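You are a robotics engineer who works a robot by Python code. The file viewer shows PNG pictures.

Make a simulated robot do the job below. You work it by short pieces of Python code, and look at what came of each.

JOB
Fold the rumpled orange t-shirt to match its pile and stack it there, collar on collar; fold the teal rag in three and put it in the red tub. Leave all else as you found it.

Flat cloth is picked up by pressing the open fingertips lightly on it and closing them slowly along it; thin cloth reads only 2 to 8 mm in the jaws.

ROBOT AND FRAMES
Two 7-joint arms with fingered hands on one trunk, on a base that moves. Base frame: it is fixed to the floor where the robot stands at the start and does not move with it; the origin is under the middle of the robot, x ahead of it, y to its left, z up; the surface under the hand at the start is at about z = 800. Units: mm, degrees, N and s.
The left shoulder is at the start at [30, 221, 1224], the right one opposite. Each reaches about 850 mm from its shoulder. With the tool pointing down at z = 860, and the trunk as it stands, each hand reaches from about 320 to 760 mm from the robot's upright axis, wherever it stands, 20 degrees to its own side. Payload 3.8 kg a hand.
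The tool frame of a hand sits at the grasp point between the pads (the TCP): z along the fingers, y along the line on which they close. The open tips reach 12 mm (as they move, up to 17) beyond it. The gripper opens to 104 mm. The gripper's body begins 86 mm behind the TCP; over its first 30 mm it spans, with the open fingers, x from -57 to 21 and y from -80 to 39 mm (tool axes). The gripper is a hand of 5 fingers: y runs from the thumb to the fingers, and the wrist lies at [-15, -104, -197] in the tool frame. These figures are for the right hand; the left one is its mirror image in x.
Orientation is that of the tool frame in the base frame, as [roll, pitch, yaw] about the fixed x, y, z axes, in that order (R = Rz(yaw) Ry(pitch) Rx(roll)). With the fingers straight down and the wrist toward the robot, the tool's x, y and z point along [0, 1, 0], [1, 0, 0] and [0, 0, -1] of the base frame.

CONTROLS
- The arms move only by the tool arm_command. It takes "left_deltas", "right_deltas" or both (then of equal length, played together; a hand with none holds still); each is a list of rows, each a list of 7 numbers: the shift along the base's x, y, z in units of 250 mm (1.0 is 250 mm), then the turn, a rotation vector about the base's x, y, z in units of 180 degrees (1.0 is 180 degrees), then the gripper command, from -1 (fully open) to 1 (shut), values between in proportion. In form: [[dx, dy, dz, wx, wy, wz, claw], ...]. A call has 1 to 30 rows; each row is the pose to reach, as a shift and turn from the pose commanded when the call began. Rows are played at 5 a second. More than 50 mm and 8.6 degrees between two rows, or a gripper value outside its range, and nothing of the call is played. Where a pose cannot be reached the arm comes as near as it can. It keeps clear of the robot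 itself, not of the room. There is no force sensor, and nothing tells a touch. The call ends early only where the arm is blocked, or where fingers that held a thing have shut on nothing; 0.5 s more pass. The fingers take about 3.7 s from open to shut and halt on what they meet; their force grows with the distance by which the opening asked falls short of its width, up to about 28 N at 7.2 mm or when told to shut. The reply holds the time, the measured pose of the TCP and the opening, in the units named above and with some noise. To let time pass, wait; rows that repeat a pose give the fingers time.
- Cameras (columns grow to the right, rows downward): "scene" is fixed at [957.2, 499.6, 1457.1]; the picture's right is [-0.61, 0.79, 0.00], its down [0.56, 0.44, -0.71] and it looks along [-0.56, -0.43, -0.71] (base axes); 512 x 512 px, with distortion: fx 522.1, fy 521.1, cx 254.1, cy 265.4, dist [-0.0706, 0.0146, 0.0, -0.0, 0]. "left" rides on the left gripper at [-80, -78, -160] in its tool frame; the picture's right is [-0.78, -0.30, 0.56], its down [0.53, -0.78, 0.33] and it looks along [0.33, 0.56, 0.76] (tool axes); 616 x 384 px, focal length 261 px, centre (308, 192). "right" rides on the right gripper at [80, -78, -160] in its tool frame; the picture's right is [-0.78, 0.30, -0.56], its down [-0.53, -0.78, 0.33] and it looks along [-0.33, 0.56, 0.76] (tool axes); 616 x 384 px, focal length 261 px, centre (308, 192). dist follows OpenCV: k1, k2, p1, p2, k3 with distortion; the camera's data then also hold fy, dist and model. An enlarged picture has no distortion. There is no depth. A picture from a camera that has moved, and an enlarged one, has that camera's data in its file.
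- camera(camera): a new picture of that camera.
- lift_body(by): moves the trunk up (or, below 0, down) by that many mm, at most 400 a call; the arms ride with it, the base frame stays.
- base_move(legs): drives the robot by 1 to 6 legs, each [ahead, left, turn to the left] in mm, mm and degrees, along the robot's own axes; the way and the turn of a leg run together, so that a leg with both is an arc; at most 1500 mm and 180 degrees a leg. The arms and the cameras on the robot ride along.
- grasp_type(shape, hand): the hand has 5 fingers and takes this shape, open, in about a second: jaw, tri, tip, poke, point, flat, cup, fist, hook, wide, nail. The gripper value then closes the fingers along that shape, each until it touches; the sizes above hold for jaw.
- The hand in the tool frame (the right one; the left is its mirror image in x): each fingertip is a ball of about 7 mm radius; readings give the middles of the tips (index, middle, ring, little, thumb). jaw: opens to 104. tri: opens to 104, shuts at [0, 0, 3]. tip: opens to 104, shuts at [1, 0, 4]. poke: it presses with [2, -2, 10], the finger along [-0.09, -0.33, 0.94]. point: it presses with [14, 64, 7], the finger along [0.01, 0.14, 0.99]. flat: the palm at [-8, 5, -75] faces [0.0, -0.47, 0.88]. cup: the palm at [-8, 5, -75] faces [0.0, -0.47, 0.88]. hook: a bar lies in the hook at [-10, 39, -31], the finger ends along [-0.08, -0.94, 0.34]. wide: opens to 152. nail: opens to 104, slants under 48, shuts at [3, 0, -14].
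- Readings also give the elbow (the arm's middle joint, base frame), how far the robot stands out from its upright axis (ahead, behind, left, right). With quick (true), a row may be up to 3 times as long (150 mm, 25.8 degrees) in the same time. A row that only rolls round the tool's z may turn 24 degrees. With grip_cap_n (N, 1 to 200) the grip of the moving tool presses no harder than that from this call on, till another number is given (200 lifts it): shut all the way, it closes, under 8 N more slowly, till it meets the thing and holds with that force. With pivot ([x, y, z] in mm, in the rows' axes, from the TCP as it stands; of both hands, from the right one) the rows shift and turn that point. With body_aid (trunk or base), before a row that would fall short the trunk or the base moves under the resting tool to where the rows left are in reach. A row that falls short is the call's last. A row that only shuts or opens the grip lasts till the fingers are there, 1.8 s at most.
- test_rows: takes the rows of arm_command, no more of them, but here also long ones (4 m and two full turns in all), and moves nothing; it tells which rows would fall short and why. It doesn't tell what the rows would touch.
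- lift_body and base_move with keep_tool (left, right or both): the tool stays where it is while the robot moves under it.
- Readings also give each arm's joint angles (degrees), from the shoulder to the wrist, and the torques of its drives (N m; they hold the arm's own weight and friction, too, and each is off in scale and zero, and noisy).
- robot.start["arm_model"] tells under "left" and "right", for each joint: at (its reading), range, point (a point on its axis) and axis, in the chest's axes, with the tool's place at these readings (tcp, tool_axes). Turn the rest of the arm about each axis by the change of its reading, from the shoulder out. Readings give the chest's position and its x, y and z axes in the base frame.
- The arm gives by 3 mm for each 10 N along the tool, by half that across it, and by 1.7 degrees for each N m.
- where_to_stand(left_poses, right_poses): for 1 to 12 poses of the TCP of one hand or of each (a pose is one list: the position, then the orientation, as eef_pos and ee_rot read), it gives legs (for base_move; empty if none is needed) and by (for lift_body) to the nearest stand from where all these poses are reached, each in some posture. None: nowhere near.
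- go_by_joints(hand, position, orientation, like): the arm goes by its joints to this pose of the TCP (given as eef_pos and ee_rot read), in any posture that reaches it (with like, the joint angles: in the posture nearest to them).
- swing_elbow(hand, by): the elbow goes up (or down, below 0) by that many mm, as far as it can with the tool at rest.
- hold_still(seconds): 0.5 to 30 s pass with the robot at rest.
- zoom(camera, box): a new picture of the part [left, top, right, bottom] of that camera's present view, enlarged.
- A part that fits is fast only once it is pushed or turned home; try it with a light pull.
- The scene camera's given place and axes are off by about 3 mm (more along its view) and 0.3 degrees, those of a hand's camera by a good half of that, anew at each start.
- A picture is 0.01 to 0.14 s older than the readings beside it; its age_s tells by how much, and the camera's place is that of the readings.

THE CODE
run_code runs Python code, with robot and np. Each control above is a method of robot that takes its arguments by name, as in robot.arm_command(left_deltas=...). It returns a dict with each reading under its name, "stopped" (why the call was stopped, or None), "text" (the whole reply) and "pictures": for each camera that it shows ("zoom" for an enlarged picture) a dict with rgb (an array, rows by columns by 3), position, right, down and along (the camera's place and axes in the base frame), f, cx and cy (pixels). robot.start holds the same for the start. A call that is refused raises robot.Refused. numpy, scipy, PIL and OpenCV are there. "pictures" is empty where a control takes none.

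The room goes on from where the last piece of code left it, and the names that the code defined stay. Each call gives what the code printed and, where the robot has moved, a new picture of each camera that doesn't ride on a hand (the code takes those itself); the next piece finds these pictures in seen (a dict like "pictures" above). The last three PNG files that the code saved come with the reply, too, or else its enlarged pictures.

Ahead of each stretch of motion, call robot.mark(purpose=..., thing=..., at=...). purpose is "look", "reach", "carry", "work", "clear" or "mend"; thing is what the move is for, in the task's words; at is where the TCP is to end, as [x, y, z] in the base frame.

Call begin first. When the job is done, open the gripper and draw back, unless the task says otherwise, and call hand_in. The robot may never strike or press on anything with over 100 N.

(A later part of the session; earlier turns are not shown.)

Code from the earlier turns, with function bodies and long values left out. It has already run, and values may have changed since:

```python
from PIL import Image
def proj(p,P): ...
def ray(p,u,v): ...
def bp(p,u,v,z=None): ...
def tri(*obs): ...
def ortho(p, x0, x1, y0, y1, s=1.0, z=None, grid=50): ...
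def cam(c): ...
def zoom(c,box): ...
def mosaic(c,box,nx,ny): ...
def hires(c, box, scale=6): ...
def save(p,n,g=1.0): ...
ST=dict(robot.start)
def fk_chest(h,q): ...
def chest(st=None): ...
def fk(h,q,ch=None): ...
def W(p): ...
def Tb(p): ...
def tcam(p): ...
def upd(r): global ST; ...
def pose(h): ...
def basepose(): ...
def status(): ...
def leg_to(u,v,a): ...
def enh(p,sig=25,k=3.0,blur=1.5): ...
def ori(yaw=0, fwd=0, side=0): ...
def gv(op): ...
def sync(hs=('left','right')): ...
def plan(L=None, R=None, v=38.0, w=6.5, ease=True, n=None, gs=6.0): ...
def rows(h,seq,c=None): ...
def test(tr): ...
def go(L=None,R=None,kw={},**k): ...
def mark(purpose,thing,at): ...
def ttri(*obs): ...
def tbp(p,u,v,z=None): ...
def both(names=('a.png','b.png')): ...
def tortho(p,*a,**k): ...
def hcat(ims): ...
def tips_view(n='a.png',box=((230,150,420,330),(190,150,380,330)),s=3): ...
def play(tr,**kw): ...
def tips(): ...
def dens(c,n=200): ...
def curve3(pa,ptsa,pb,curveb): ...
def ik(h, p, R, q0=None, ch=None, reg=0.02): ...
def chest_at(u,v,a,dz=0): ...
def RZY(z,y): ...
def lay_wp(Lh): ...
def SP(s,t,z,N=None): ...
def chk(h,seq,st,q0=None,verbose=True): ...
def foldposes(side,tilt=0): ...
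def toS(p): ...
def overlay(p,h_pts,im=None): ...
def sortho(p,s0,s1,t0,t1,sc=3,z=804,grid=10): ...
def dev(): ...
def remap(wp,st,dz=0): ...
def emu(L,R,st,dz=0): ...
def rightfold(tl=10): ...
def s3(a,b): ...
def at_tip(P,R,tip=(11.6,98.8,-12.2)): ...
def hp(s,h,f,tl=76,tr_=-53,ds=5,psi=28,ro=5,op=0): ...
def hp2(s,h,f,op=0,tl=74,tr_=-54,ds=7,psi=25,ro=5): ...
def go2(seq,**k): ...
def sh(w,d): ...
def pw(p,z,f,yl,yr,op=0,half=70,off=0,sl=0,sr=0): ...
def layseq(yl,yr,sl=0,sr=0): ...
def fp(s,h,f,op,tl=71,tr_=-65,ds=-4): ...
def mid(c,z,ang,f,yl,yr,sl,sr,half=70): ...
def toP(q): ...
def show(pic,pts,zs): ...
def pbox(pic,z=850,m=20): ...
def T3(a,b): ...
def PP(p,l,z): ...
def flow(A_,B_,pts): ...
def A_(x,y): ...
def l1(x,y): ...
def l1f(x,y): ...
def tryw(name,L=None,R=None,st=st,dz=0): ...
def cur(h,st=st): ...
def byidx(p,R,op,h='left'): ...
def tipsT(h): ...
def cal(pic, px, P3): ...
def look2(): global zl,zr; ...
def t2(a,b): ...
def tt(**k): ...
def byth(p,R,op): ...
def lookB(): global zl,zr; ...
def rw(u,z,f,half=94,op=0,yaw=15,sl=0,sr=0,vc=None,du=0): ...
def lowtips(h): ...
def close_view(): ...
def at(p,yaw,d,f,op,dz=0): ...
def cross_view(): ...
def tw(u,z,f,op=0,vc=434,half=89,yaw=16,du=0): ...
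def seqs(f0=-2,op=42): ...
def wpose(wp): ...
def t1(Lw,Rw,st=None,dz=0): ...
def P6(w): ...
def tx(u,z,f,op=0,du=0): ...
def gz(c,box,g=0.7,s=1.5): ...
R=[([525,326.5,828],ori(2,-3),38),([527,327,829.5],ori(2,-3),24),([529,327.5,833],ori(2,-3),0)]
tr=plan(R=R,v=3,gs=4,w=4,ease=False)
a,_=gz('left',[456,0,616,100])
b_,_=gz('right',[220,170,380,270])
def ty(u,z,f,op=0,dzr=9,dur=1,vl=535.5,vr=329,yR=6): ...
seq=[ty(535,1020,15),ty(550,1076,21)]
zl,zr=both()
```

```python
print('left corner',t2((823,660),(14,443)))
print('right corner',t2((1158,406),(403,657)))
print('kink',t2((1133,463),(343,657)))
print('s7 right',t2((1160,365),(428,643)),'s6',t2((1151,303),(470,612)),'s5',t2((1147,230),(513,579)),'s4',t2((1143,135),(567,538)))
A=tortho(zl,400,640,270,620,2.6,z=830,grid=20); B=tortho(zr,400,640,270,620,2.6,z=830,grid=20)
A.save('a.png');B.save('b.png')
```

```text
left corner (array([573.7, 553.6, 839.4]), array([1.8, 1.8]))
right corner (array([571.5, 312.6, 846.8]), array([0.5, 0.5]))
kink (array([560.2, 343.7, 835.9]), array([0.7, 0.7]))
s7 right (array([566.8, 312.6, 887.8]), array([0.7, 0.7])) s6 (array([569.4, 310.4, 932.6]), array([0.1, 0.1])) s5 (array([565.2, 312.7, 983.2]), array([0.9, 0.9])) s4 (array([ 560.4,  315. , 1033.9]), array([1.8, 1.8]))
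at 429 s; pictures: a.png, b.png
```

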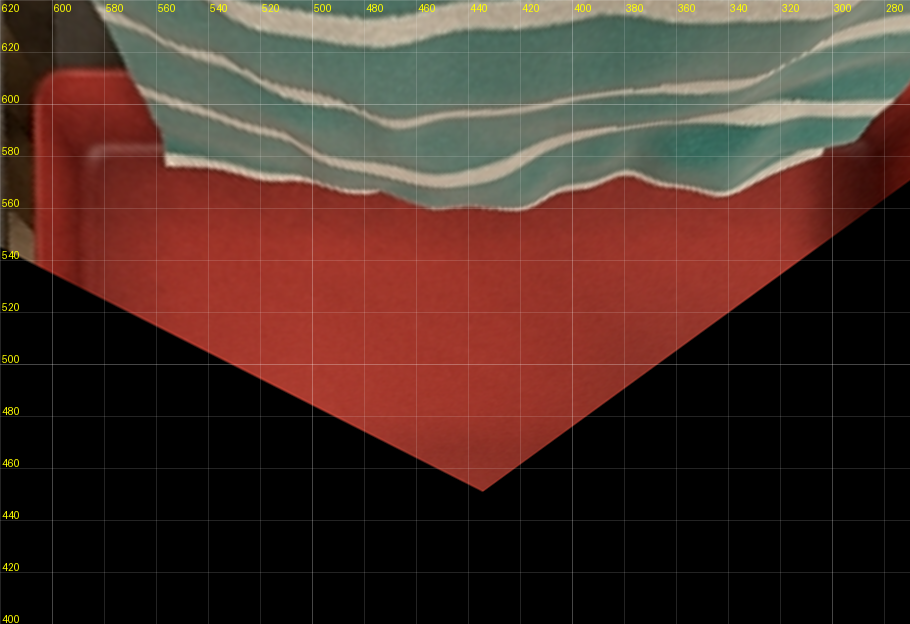

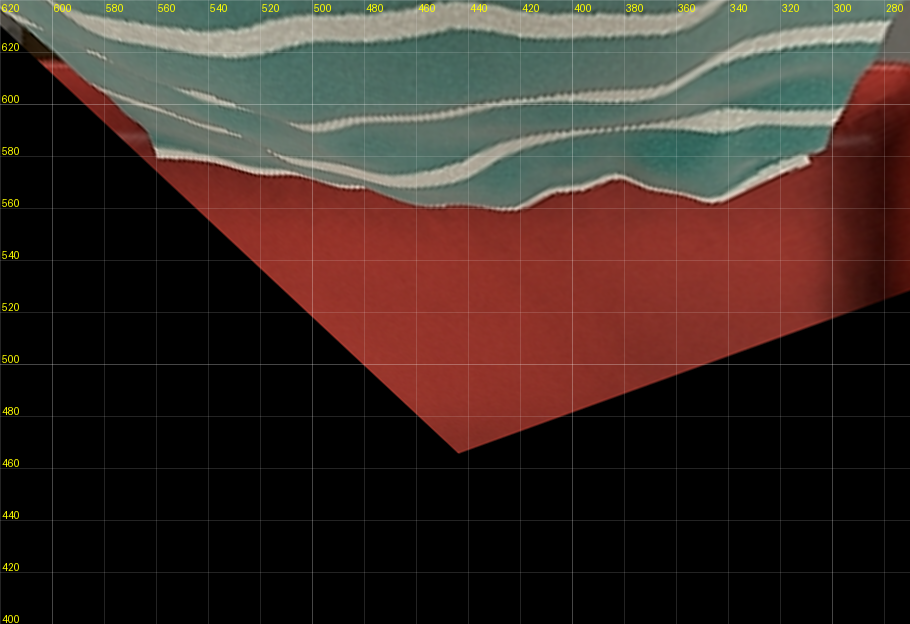

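```python
mark('work','teal rag, second fold in the tub',[441,535,902])
k=dict(dzr=6,dur=0)
seq=[ty(551,1050,21,**k),ty(536,1034,20,**k),ty(512,1008,18,**k),ty(482,975,15,**k),ty(452,940,12,**k),ty(441,920,10,**k),ty(441,902,8,**k)]
print(go2(seq,v=14))
status()
zl,zr=both()
```

```text
True
left [441.  535.6 899.9] [1.719e+02 1.000e-01 7.700e+01] open 3.6 q [132.1, 40.1, -91.2, 89.8, 76.9, -63.7, 39.2] elbow [  81.  800. 1015.]
right [441.6 329.  906.6] [172.6   0.   96.3] open 0.0 q [117.0, 34.8, -69.3, 91.7, 58.3, -83.8, 49.2] elbow [140.  50. 964.]
base [-257.7  393.     2.7] chest [-168.  401.  957.] [0.8986, 0.1576, -0.4095] t 433.3 stopped None
at 433 s; pictures: scene, a.png, b.png
```

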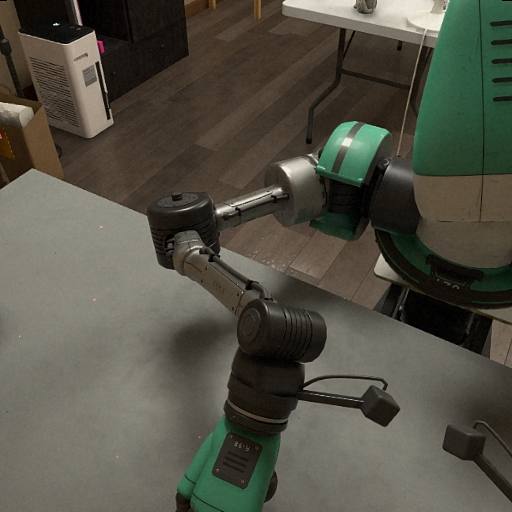

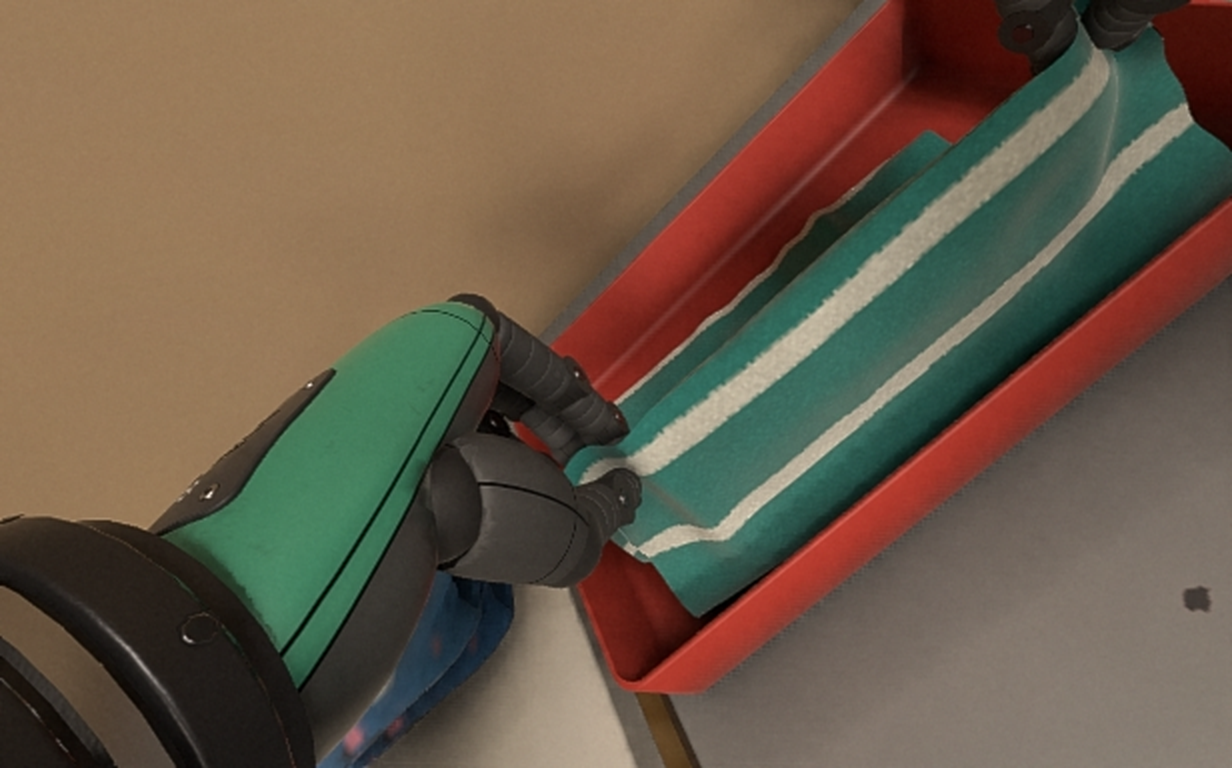

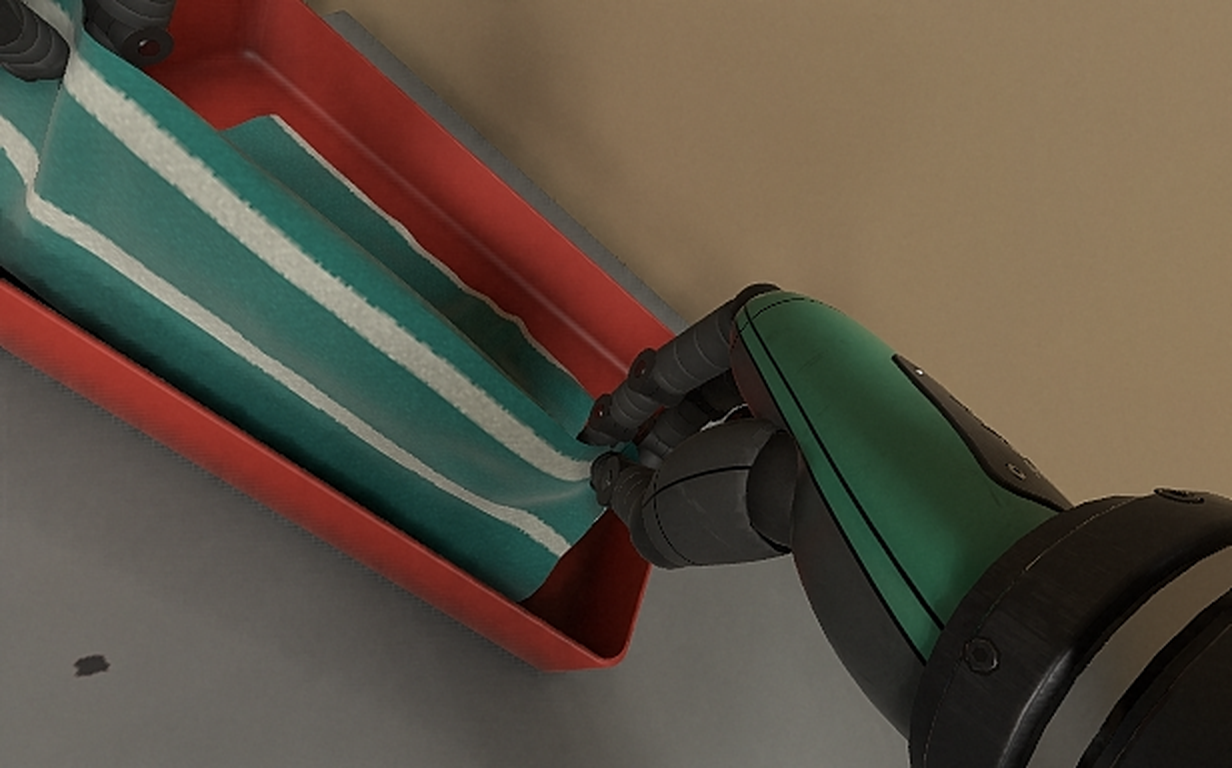

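```python
A=tortho(zl,400,620,270,620,2.6,z=807,grid=20); B=tortho(zr,400,620,270,620,2.6,z=807,grid=20)
A.save('a.png');B.save('b.png')
print(t2((810,217),(517,317)))
a,_=gz('left',[400,40,520,115]); b_,_=gz('right',[230,130,350,205])
Image.fromarray(np.hstack([a,b_])).save('c.png')
```

```text
(array([562.9, 385.5, 814.6]), array([2.5, 2.5]))
at 433 s; pictures: a.png, b.png, c.png
```

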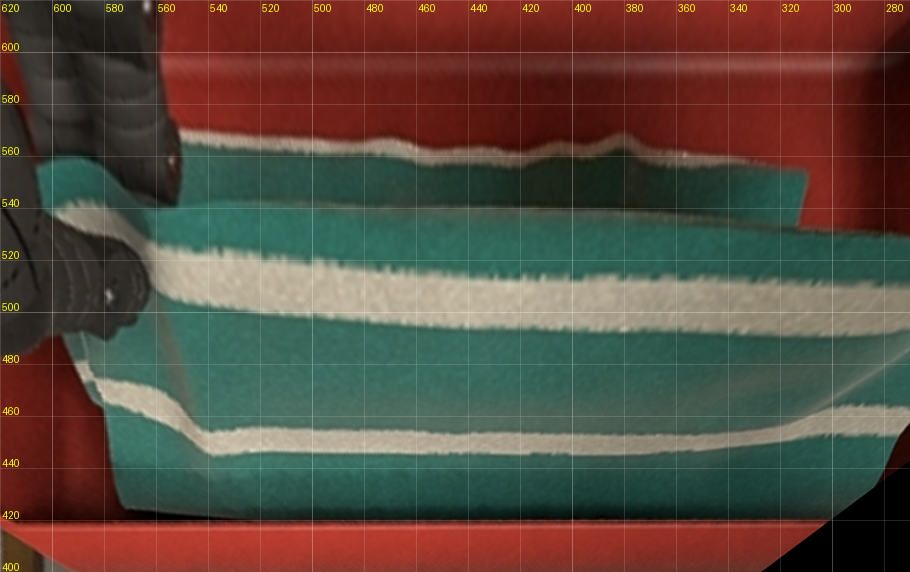

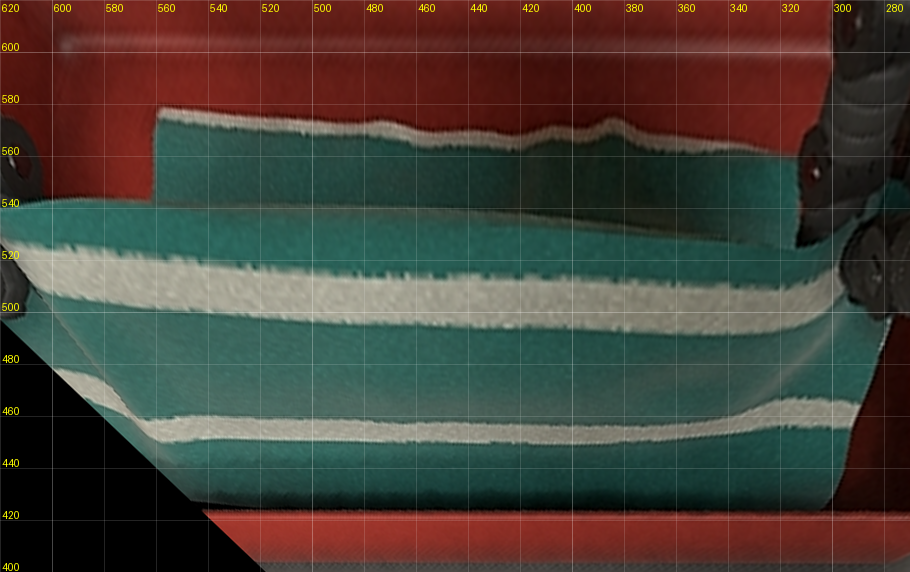

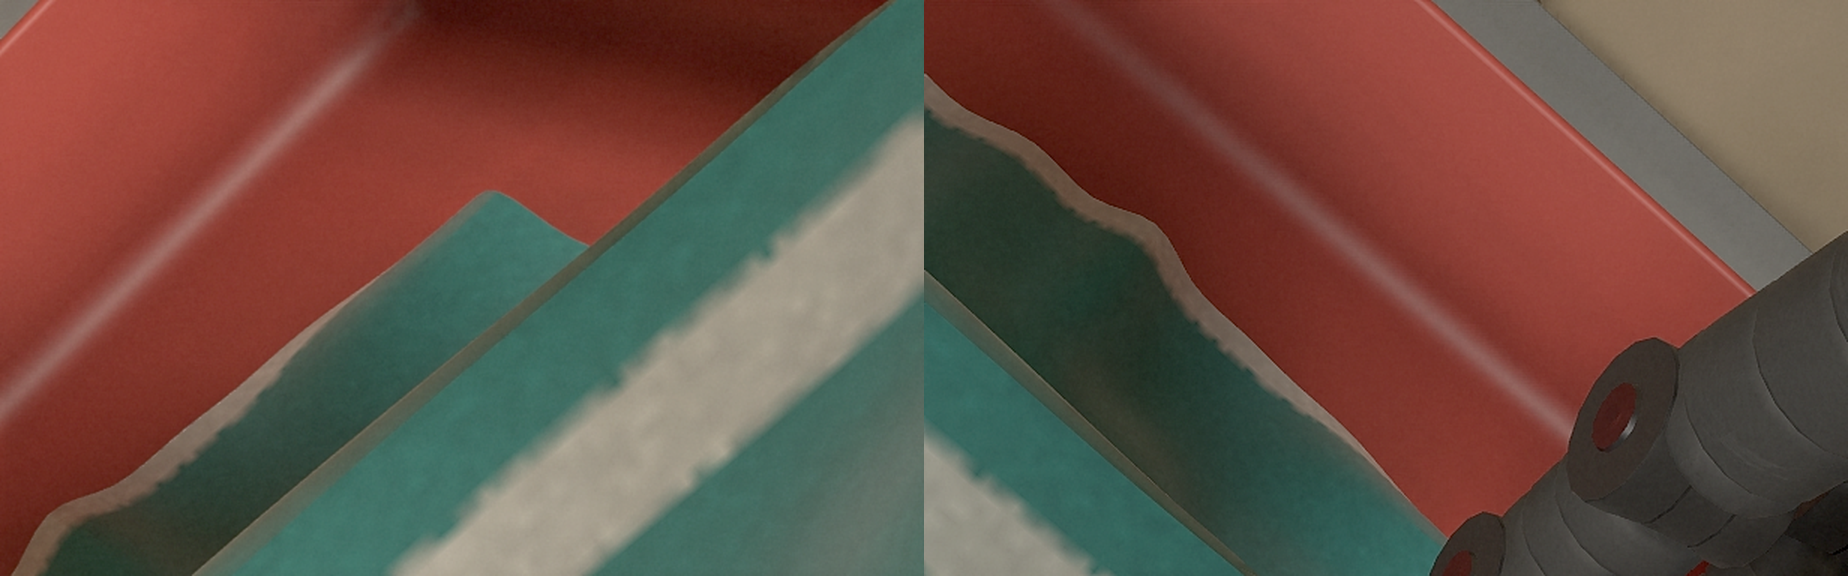

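```python
def tz(u,z,f,op=0,dzr=6,dur=0,dv=0,yL=-13,yR=6): return ([u,535.5+dv,z],ori(yL,f),op),([u+dur,329+dv,z+dzr],ori(yR,f),op)
mark('work','teal rag, second fold in the tub',[535,532,837])
seq=[tz(449,888,7,dv=-1),tz(478,873,3,dzr=5,dv=-2,yL=-12),tz(510,853,-2,dzr=3,dur=-1,dv=-3,yL=-10),tz(535,837,-5,dzr=0,dur=-2,dv=-4,yL=-8)]
print(go2(seq,v=12))
status()
zl,zr=both()
for h in('left','right'): lowtips(h)
```

```text
True
left [535.5 531.6 834.6] [-175.1    0.2   82. ] open 3.6 q [124.2, 11.7, -90.9, 38.9, 85.9, -67.5, 18.0] elbow [144. 668. 991.]
right [533.5 325.4 835.2] [-1.747e+02  1.000e-01  9.620e+01] open 0.0 q [115.8, 14.8, -70.2, 47.6, 62.6, -77.6, 27.3] elbow [170. 148. 959.]
base [-257.7  393.     2.7] chest [-168.  401.  956.] [0.8984, 0.1576, -0.41] t 436.3 stopped None
left dev [ 0.5  0.1 -2.4] open 3.6 [[547.0, 527.3, 829.4], [546.6, 542.1, 830.3], [544.2, 558.4, 833.9], [536.4, 533.8, 834.3]]
right dev [ 0.5  0.4 -1.8] open 0.0 [[542.5, 333.9, 829.3], [541.7, 314.2, 830.6], [539.2, 297.7, 835.5], [537.1, 325.8, 836.3]]
at 436 s; pictures: scene, a.png, b.png
```

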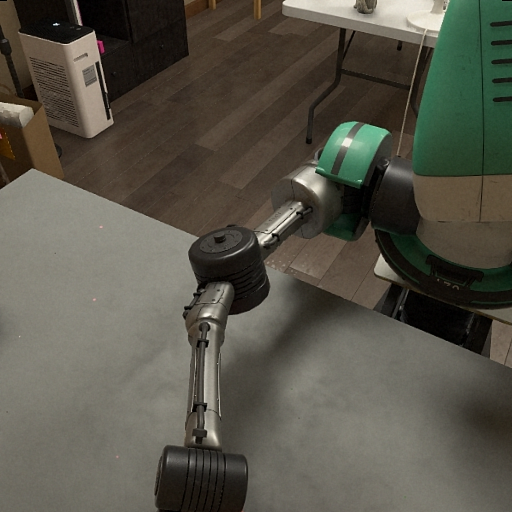

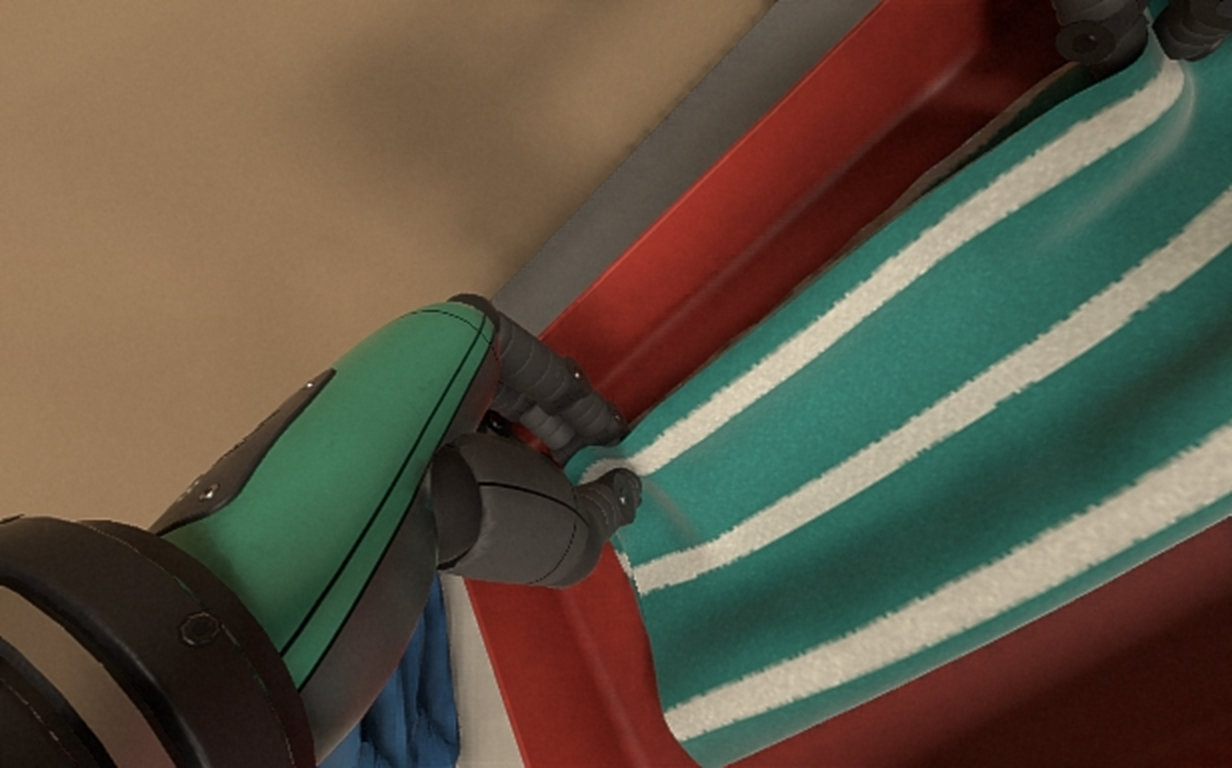

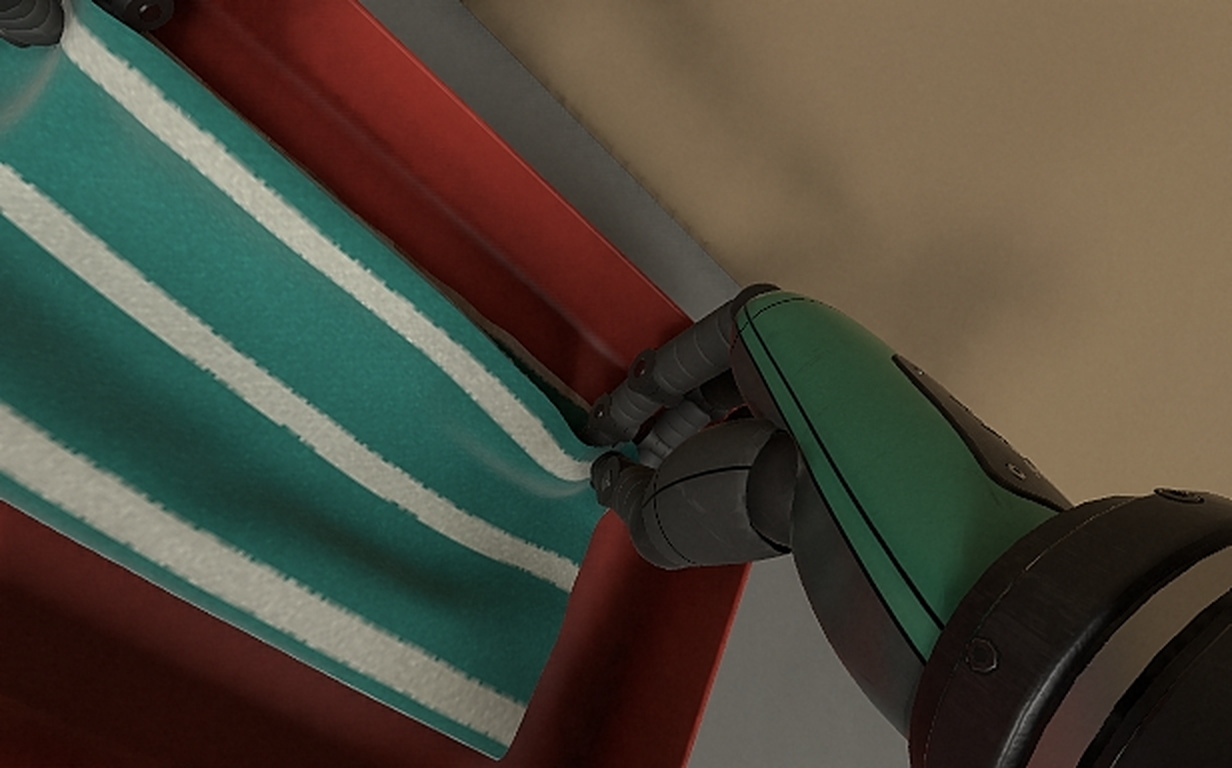

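```python
A=tortho(zl,400,620,270,620,2.6,z=807,grid=20); B=tortho(zr,400,620,270,620,2.6,z=807,grid=20)
A.save('a.png');B.save('b.png')
# far rim line from both cameras
for z in (855,860,865):
    print(z,[tbp(zl,x/2,y/2,z) for x,y in ((545,328),(700,175),(870,8))],[tbp(zr,x/2,y/2,z) for x,y in ((365,5),(530,168),(688,318))])
print(t2((915,180),(490,320)))
```

```text
855 [array([598.3, 520.7, 855. ]), array([599.2, 440.2, 855. ]), array([599.7, 368.8, 855. ])] [array([604.4, 486.5, 855. ]), array([602.1, 417. , 855. ]), array([601.7, 336. , 855. ])]
860 [array([593.6, 518.6, 860. ]), array([594.5, 440.9, 860. ]), array([595., 372., 860.])] [array([599.6, 483.5, 860. ]), array([597.3, 416.4, 860. ]), array([596.9, 338.1, 860. ])]
865 [array([588.9, 516.6, 865. ]), array([589.7, 441.6, 865. ]), array([590.2, 375.1, 865. ])] [array([594.8, 480.5, 865. ]), array([592.6, 415.8, 865. ]), array([592.2, 340.3, 865. ])]
(array([554. , 394. , 834.5]), array([1.2, 1.2]))
at 436 s; pictures: a.png, b.png
```

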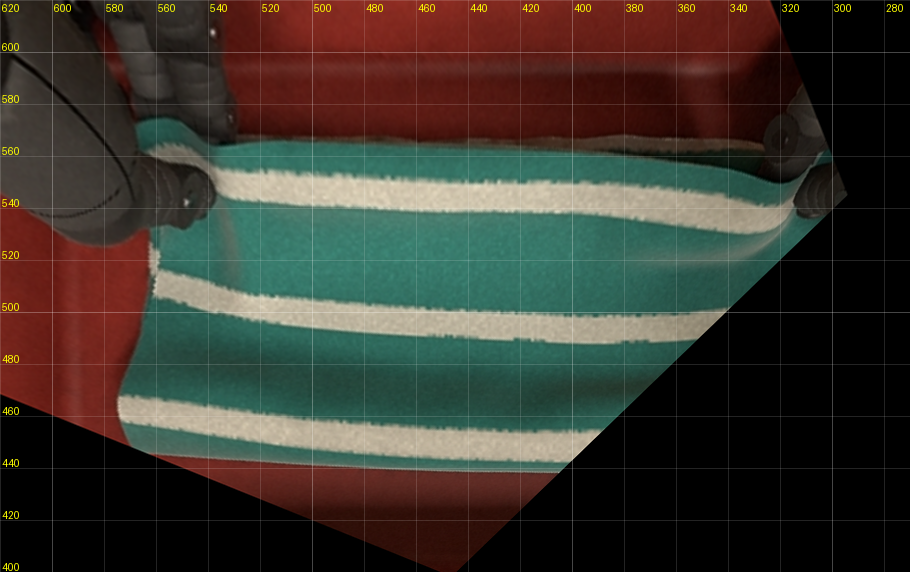

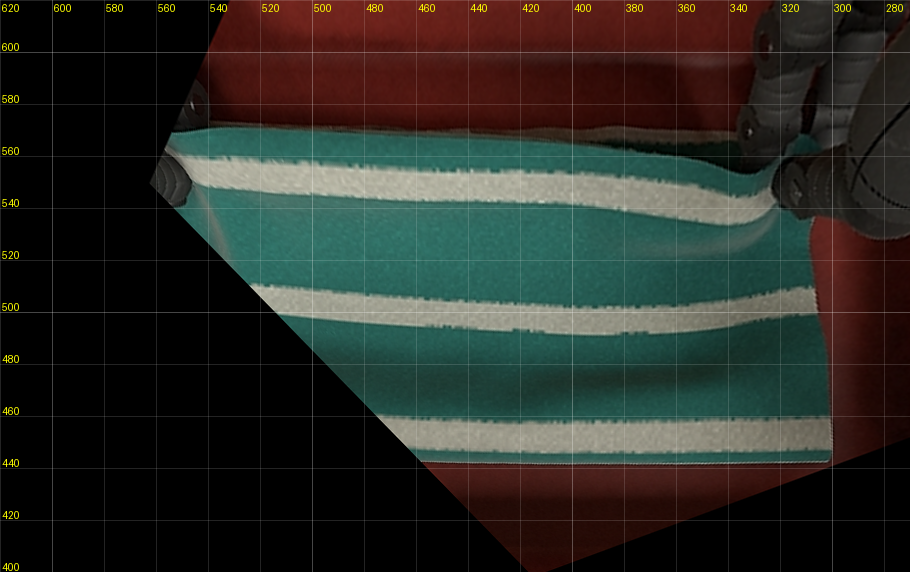

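```python
mark('clear','folded teal rag',[548,532,885])
k=dict(dzr=0,dur=0,dv=-4,yL=-8)
seq=[tz(537,837,-5,22,**k),tz(540,845,-3,27,**k),tz(546,859,0,31,**k),tz(548,885,3,40,**k)]
print(go2(seq,v=6,gs=5,ease=False))
status()
zl,zr=both()
```

```text
True
left [548.4 531.4 882.3] [177.4   0.2  82. ] open 39.5 q [127.8, 14.5, -91.4, 43.5, 84.6, -63.4, 20.8] elbow [ 138.  681. 1009.]
right [548.7 325.6 883.2] [177.2   0.   96.2] open 39.2 q [119.1, 16.9, -71.1, 51.2, 61.2, -73.9, 29.6] elbow [168. 137. 975.]
base [-257.7  393.     2.7] chest [-167.  401.  957.] [0.8985, 0.1576, -0.4098] t 440.2 stopped None
at 440 s; pictures: scene, a.png, b.png
```

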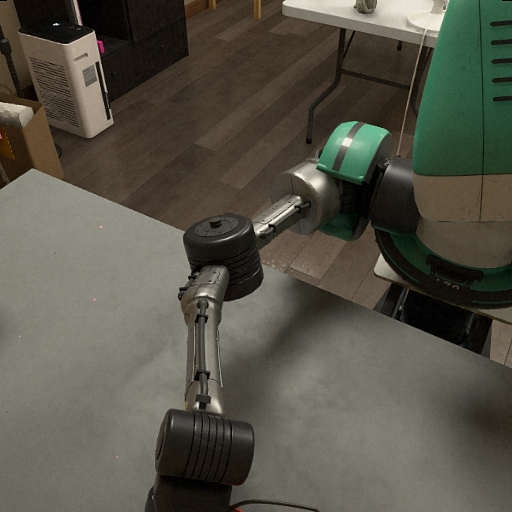

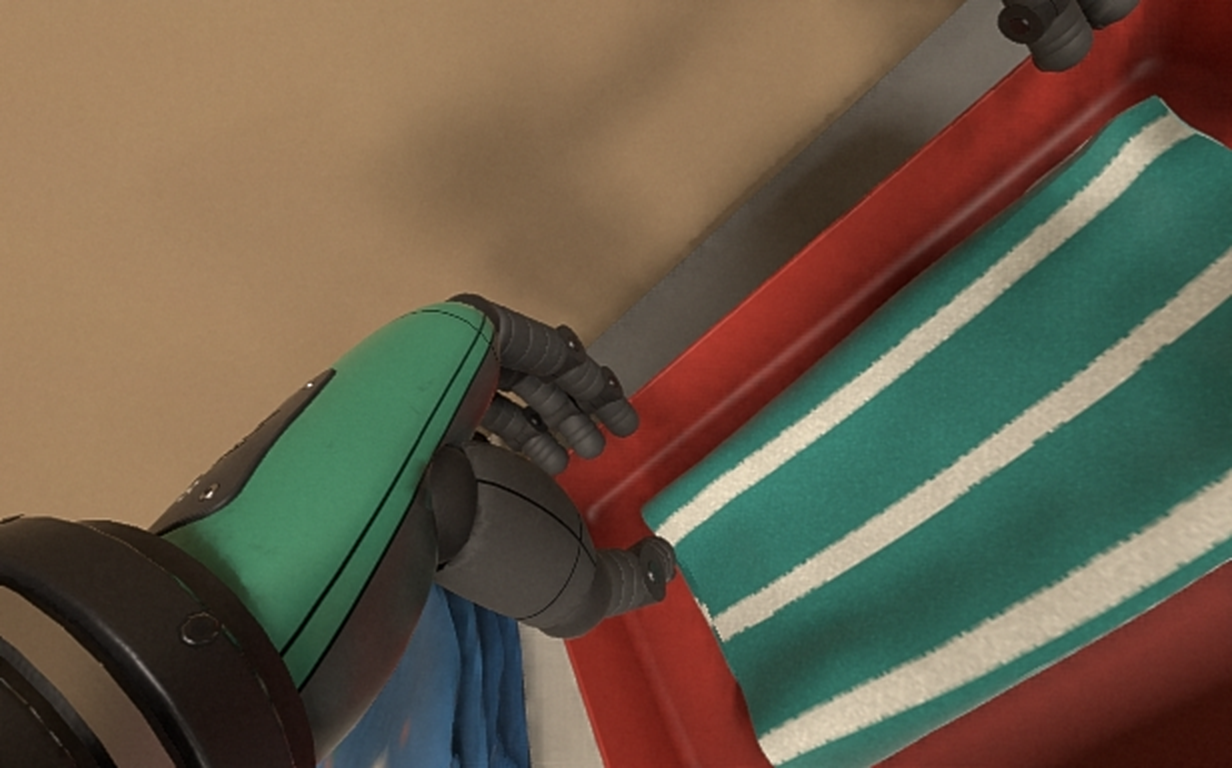

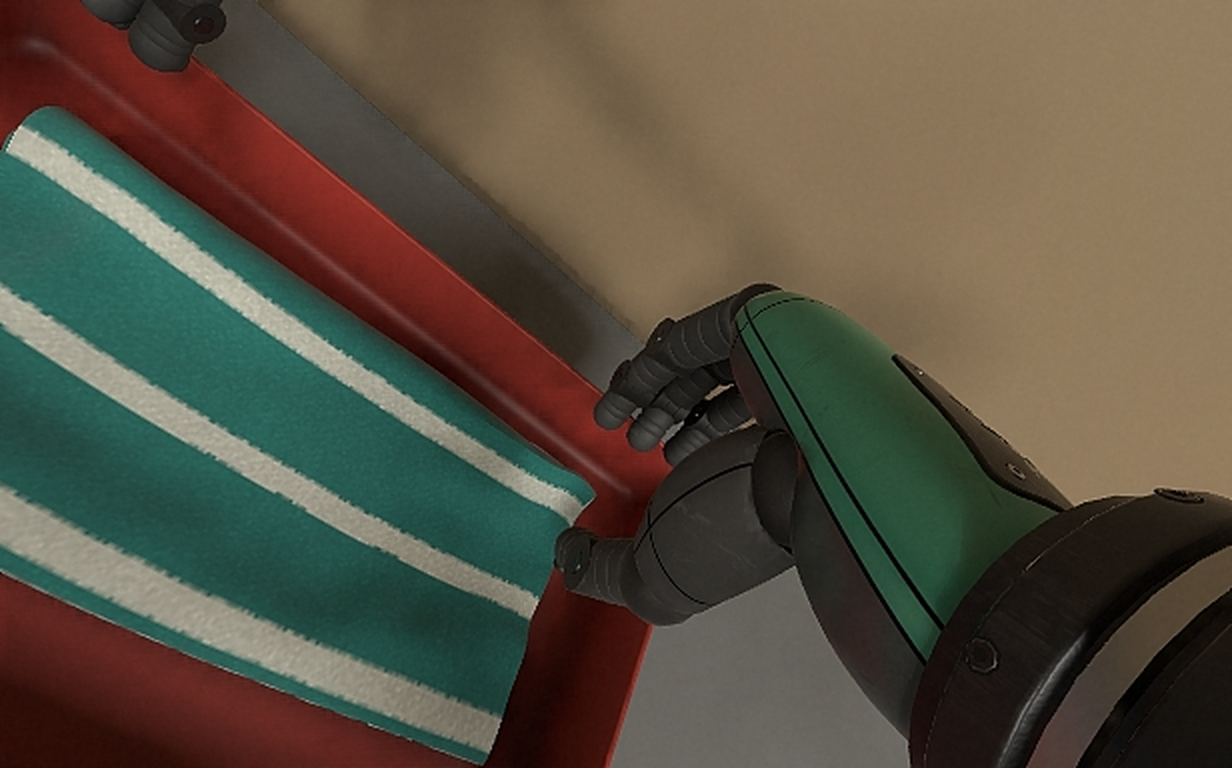

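```python
mark('clear','folded teal rag',[440,555,1010])
seq=[(([535,535,925],ori(-9,6),56),([535,322,925],ori(7,6),56)),(([440,555,1010],ori(-13,16),104),([440,305,1010],ori(11,16),104))]
print(go2(seq,v=26,gs=7))
status()
zl,zr=both(('c.png','d.png'))
A=tortho(zl,380,640,250,620,2.4,z=818,grid=20); B=tortho(zr,380,640,250,620,2.4,z=818,grid=20)
Image.fromarray(np.hstack([np.array(A),np.array(B)])).save('a.png')
```

```text
True
left [ 440.8  555.3 1008. ] [163.8   0.2  76.9] open 96.0 q [141.1, 41.8, -88.3, 86.9, 81.0, -64.9, 34.6] elbow [  62.  807. 1047.]
right [ 440.7  304.9 1008. ] [164.5   0.3 100.8] open 99.4 q [124.3, 37.5, -64.0, 90.3, 62.1, -83.1, 40.3] elbow [129.  37. 994.]
base [-257.7  393.     2.7] chest [-167.  401.  955.] [0.8973, 0.1573, -0.4125] t 442.9 stopped None
at 445 s; pictures: scene, c.png, d.png, a.png
```

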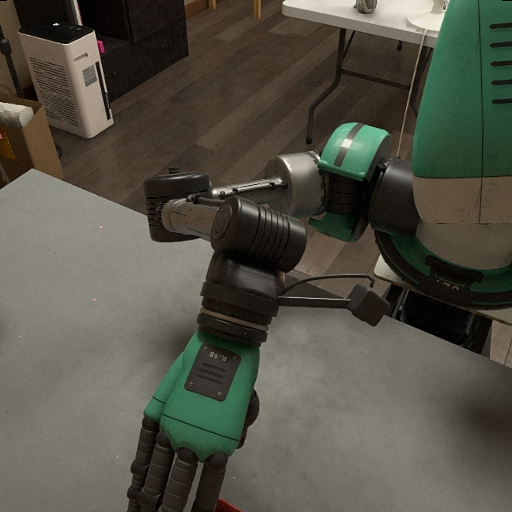

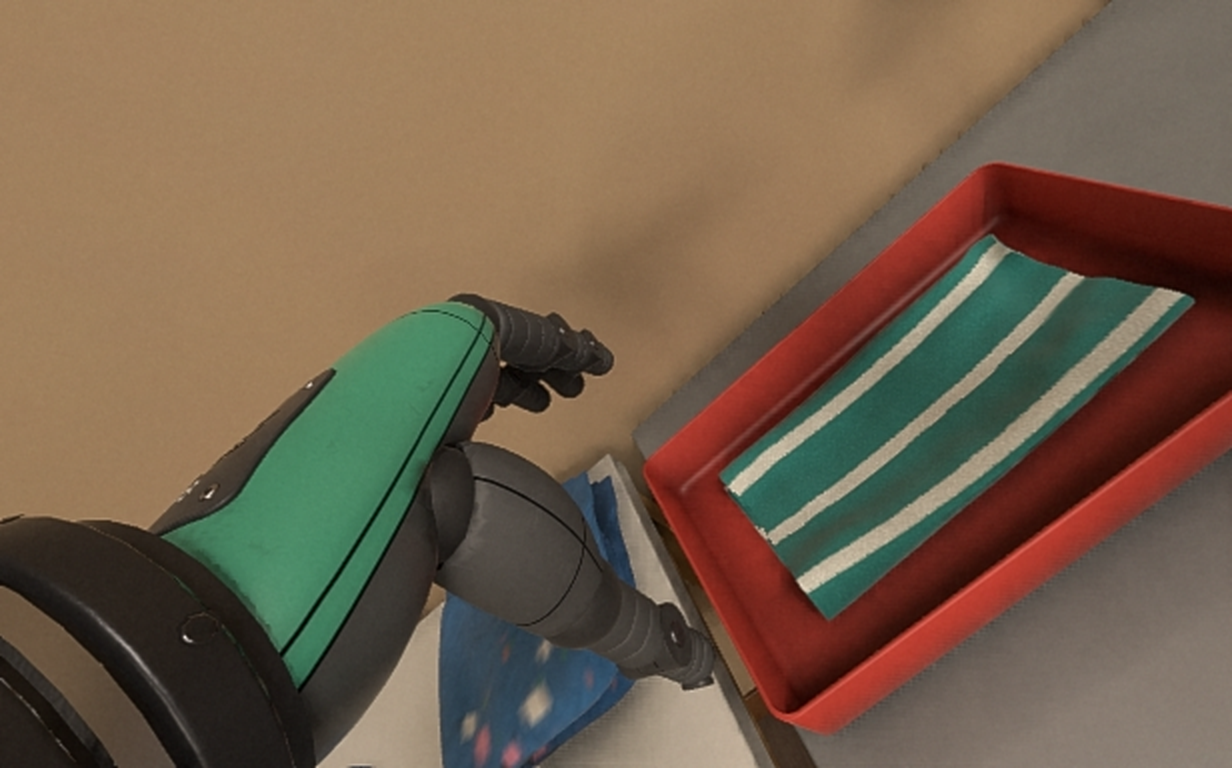

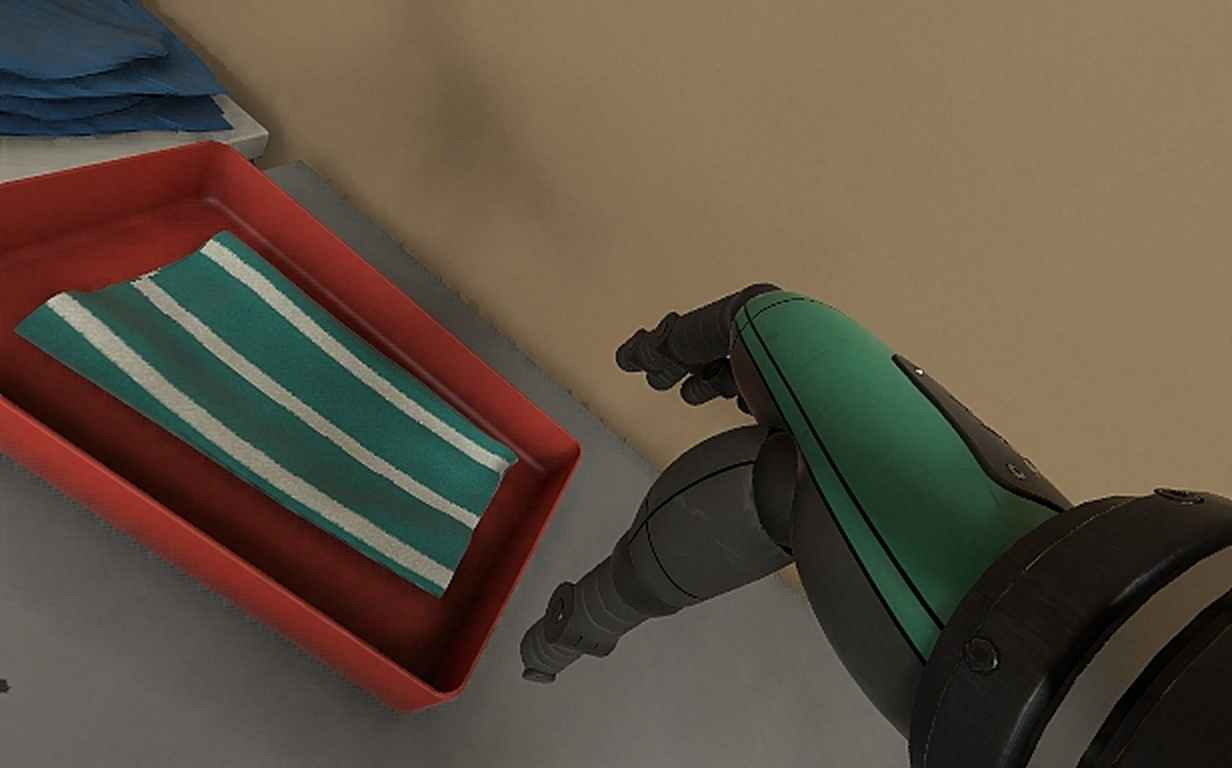

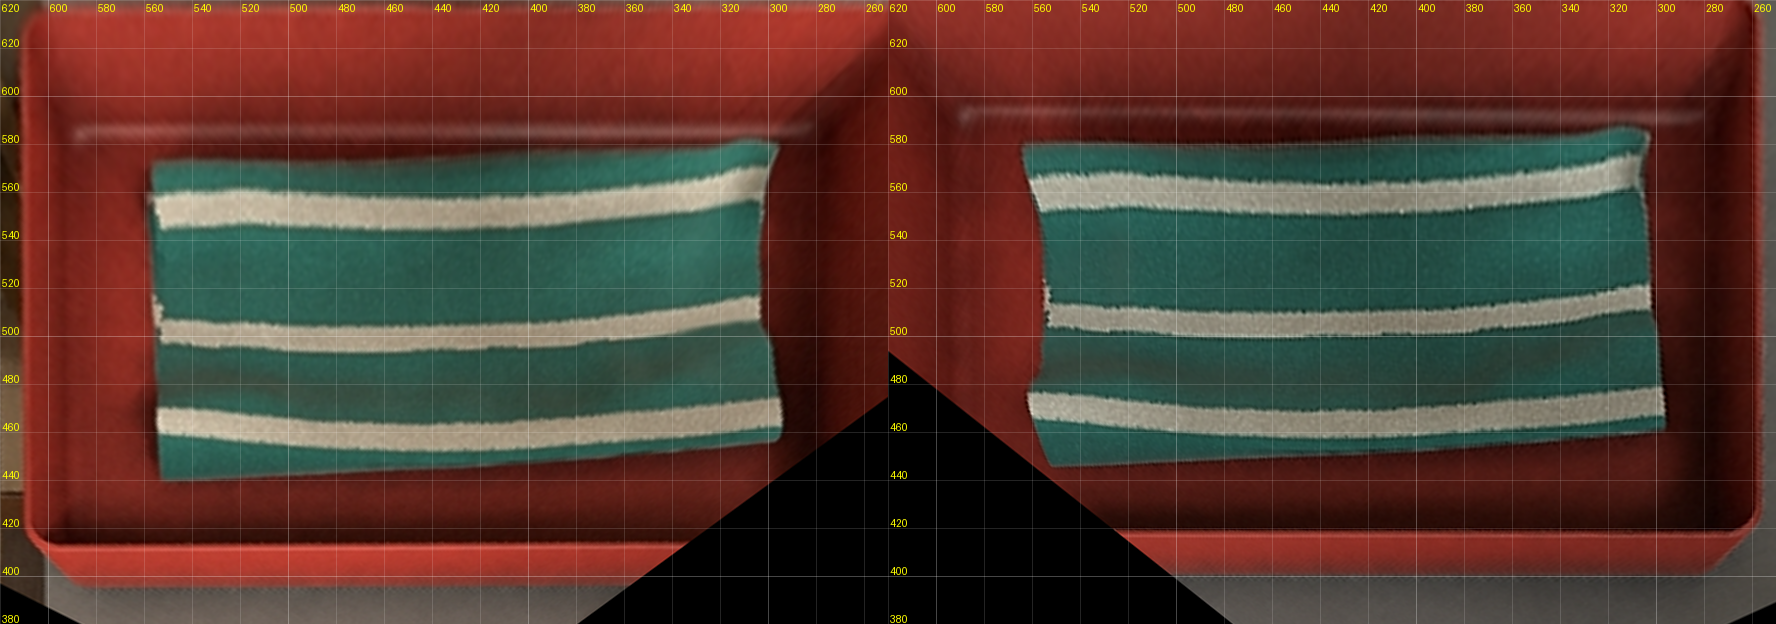

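```python
print('corners',t2((722,477),(222,232)),t2((992,235),(518,460)),t2((1194,299),(441,597)),t2((830,619),(16,329)))
print('tub rim',t2((644,467),(215,141)),t2((995,164),(581,447)))
a=zoom('left',[340,60,616,330]); s=cam('scene')
Image.fromarray(a['rgb']).save('a.png'); Image.fromarray(s['rgb']).resize((900,900),Image.LANCZOS).save('b.png')
import glob,os
print(ST['left_opening'],ST['right_opening'])
```

```text
corners (array([560.2, 553.1, 831.5]), array([3.2, 3.2])) (array([568.3, 304.5, 831.9]), array([2.5, 2.5])) (array([458.5, 295.9, 819.7]), array([2.1, 2.1])) (array([443.4, 551.5, 817.2]), array([3.3, 3.3]))
tub rim (array([589.1, 592.9, 863.2]), array([2.8, 2.8])) (array([587.6, 275.4, 863.9]), array([4.1, 4.1]))
96.0 99.4
at 447 s; pictures: a.png, b.png
```

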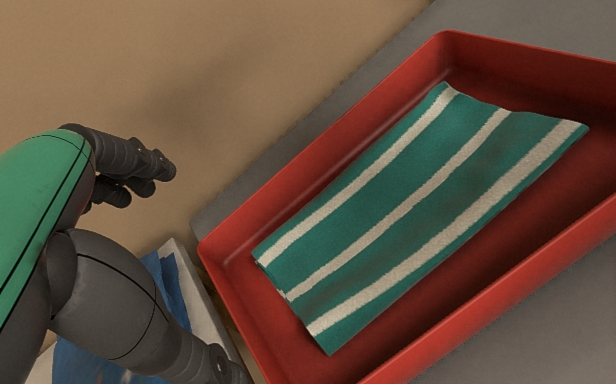

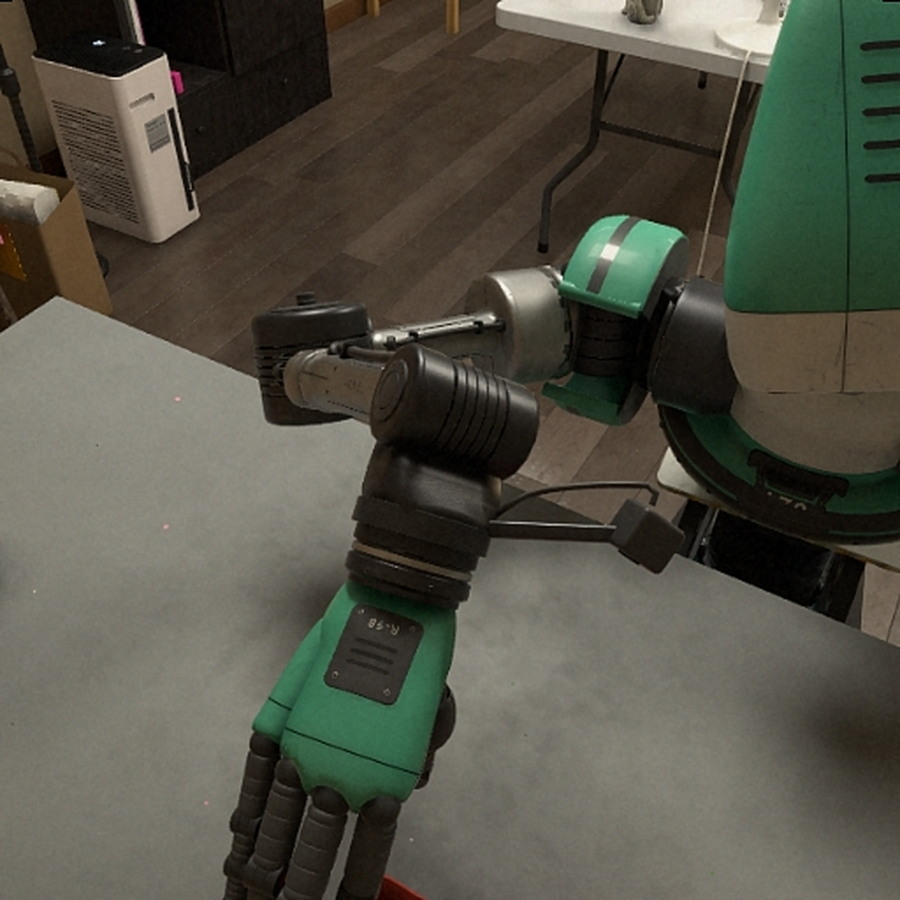

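Request:
hand_in()

```text
Handed in.
```

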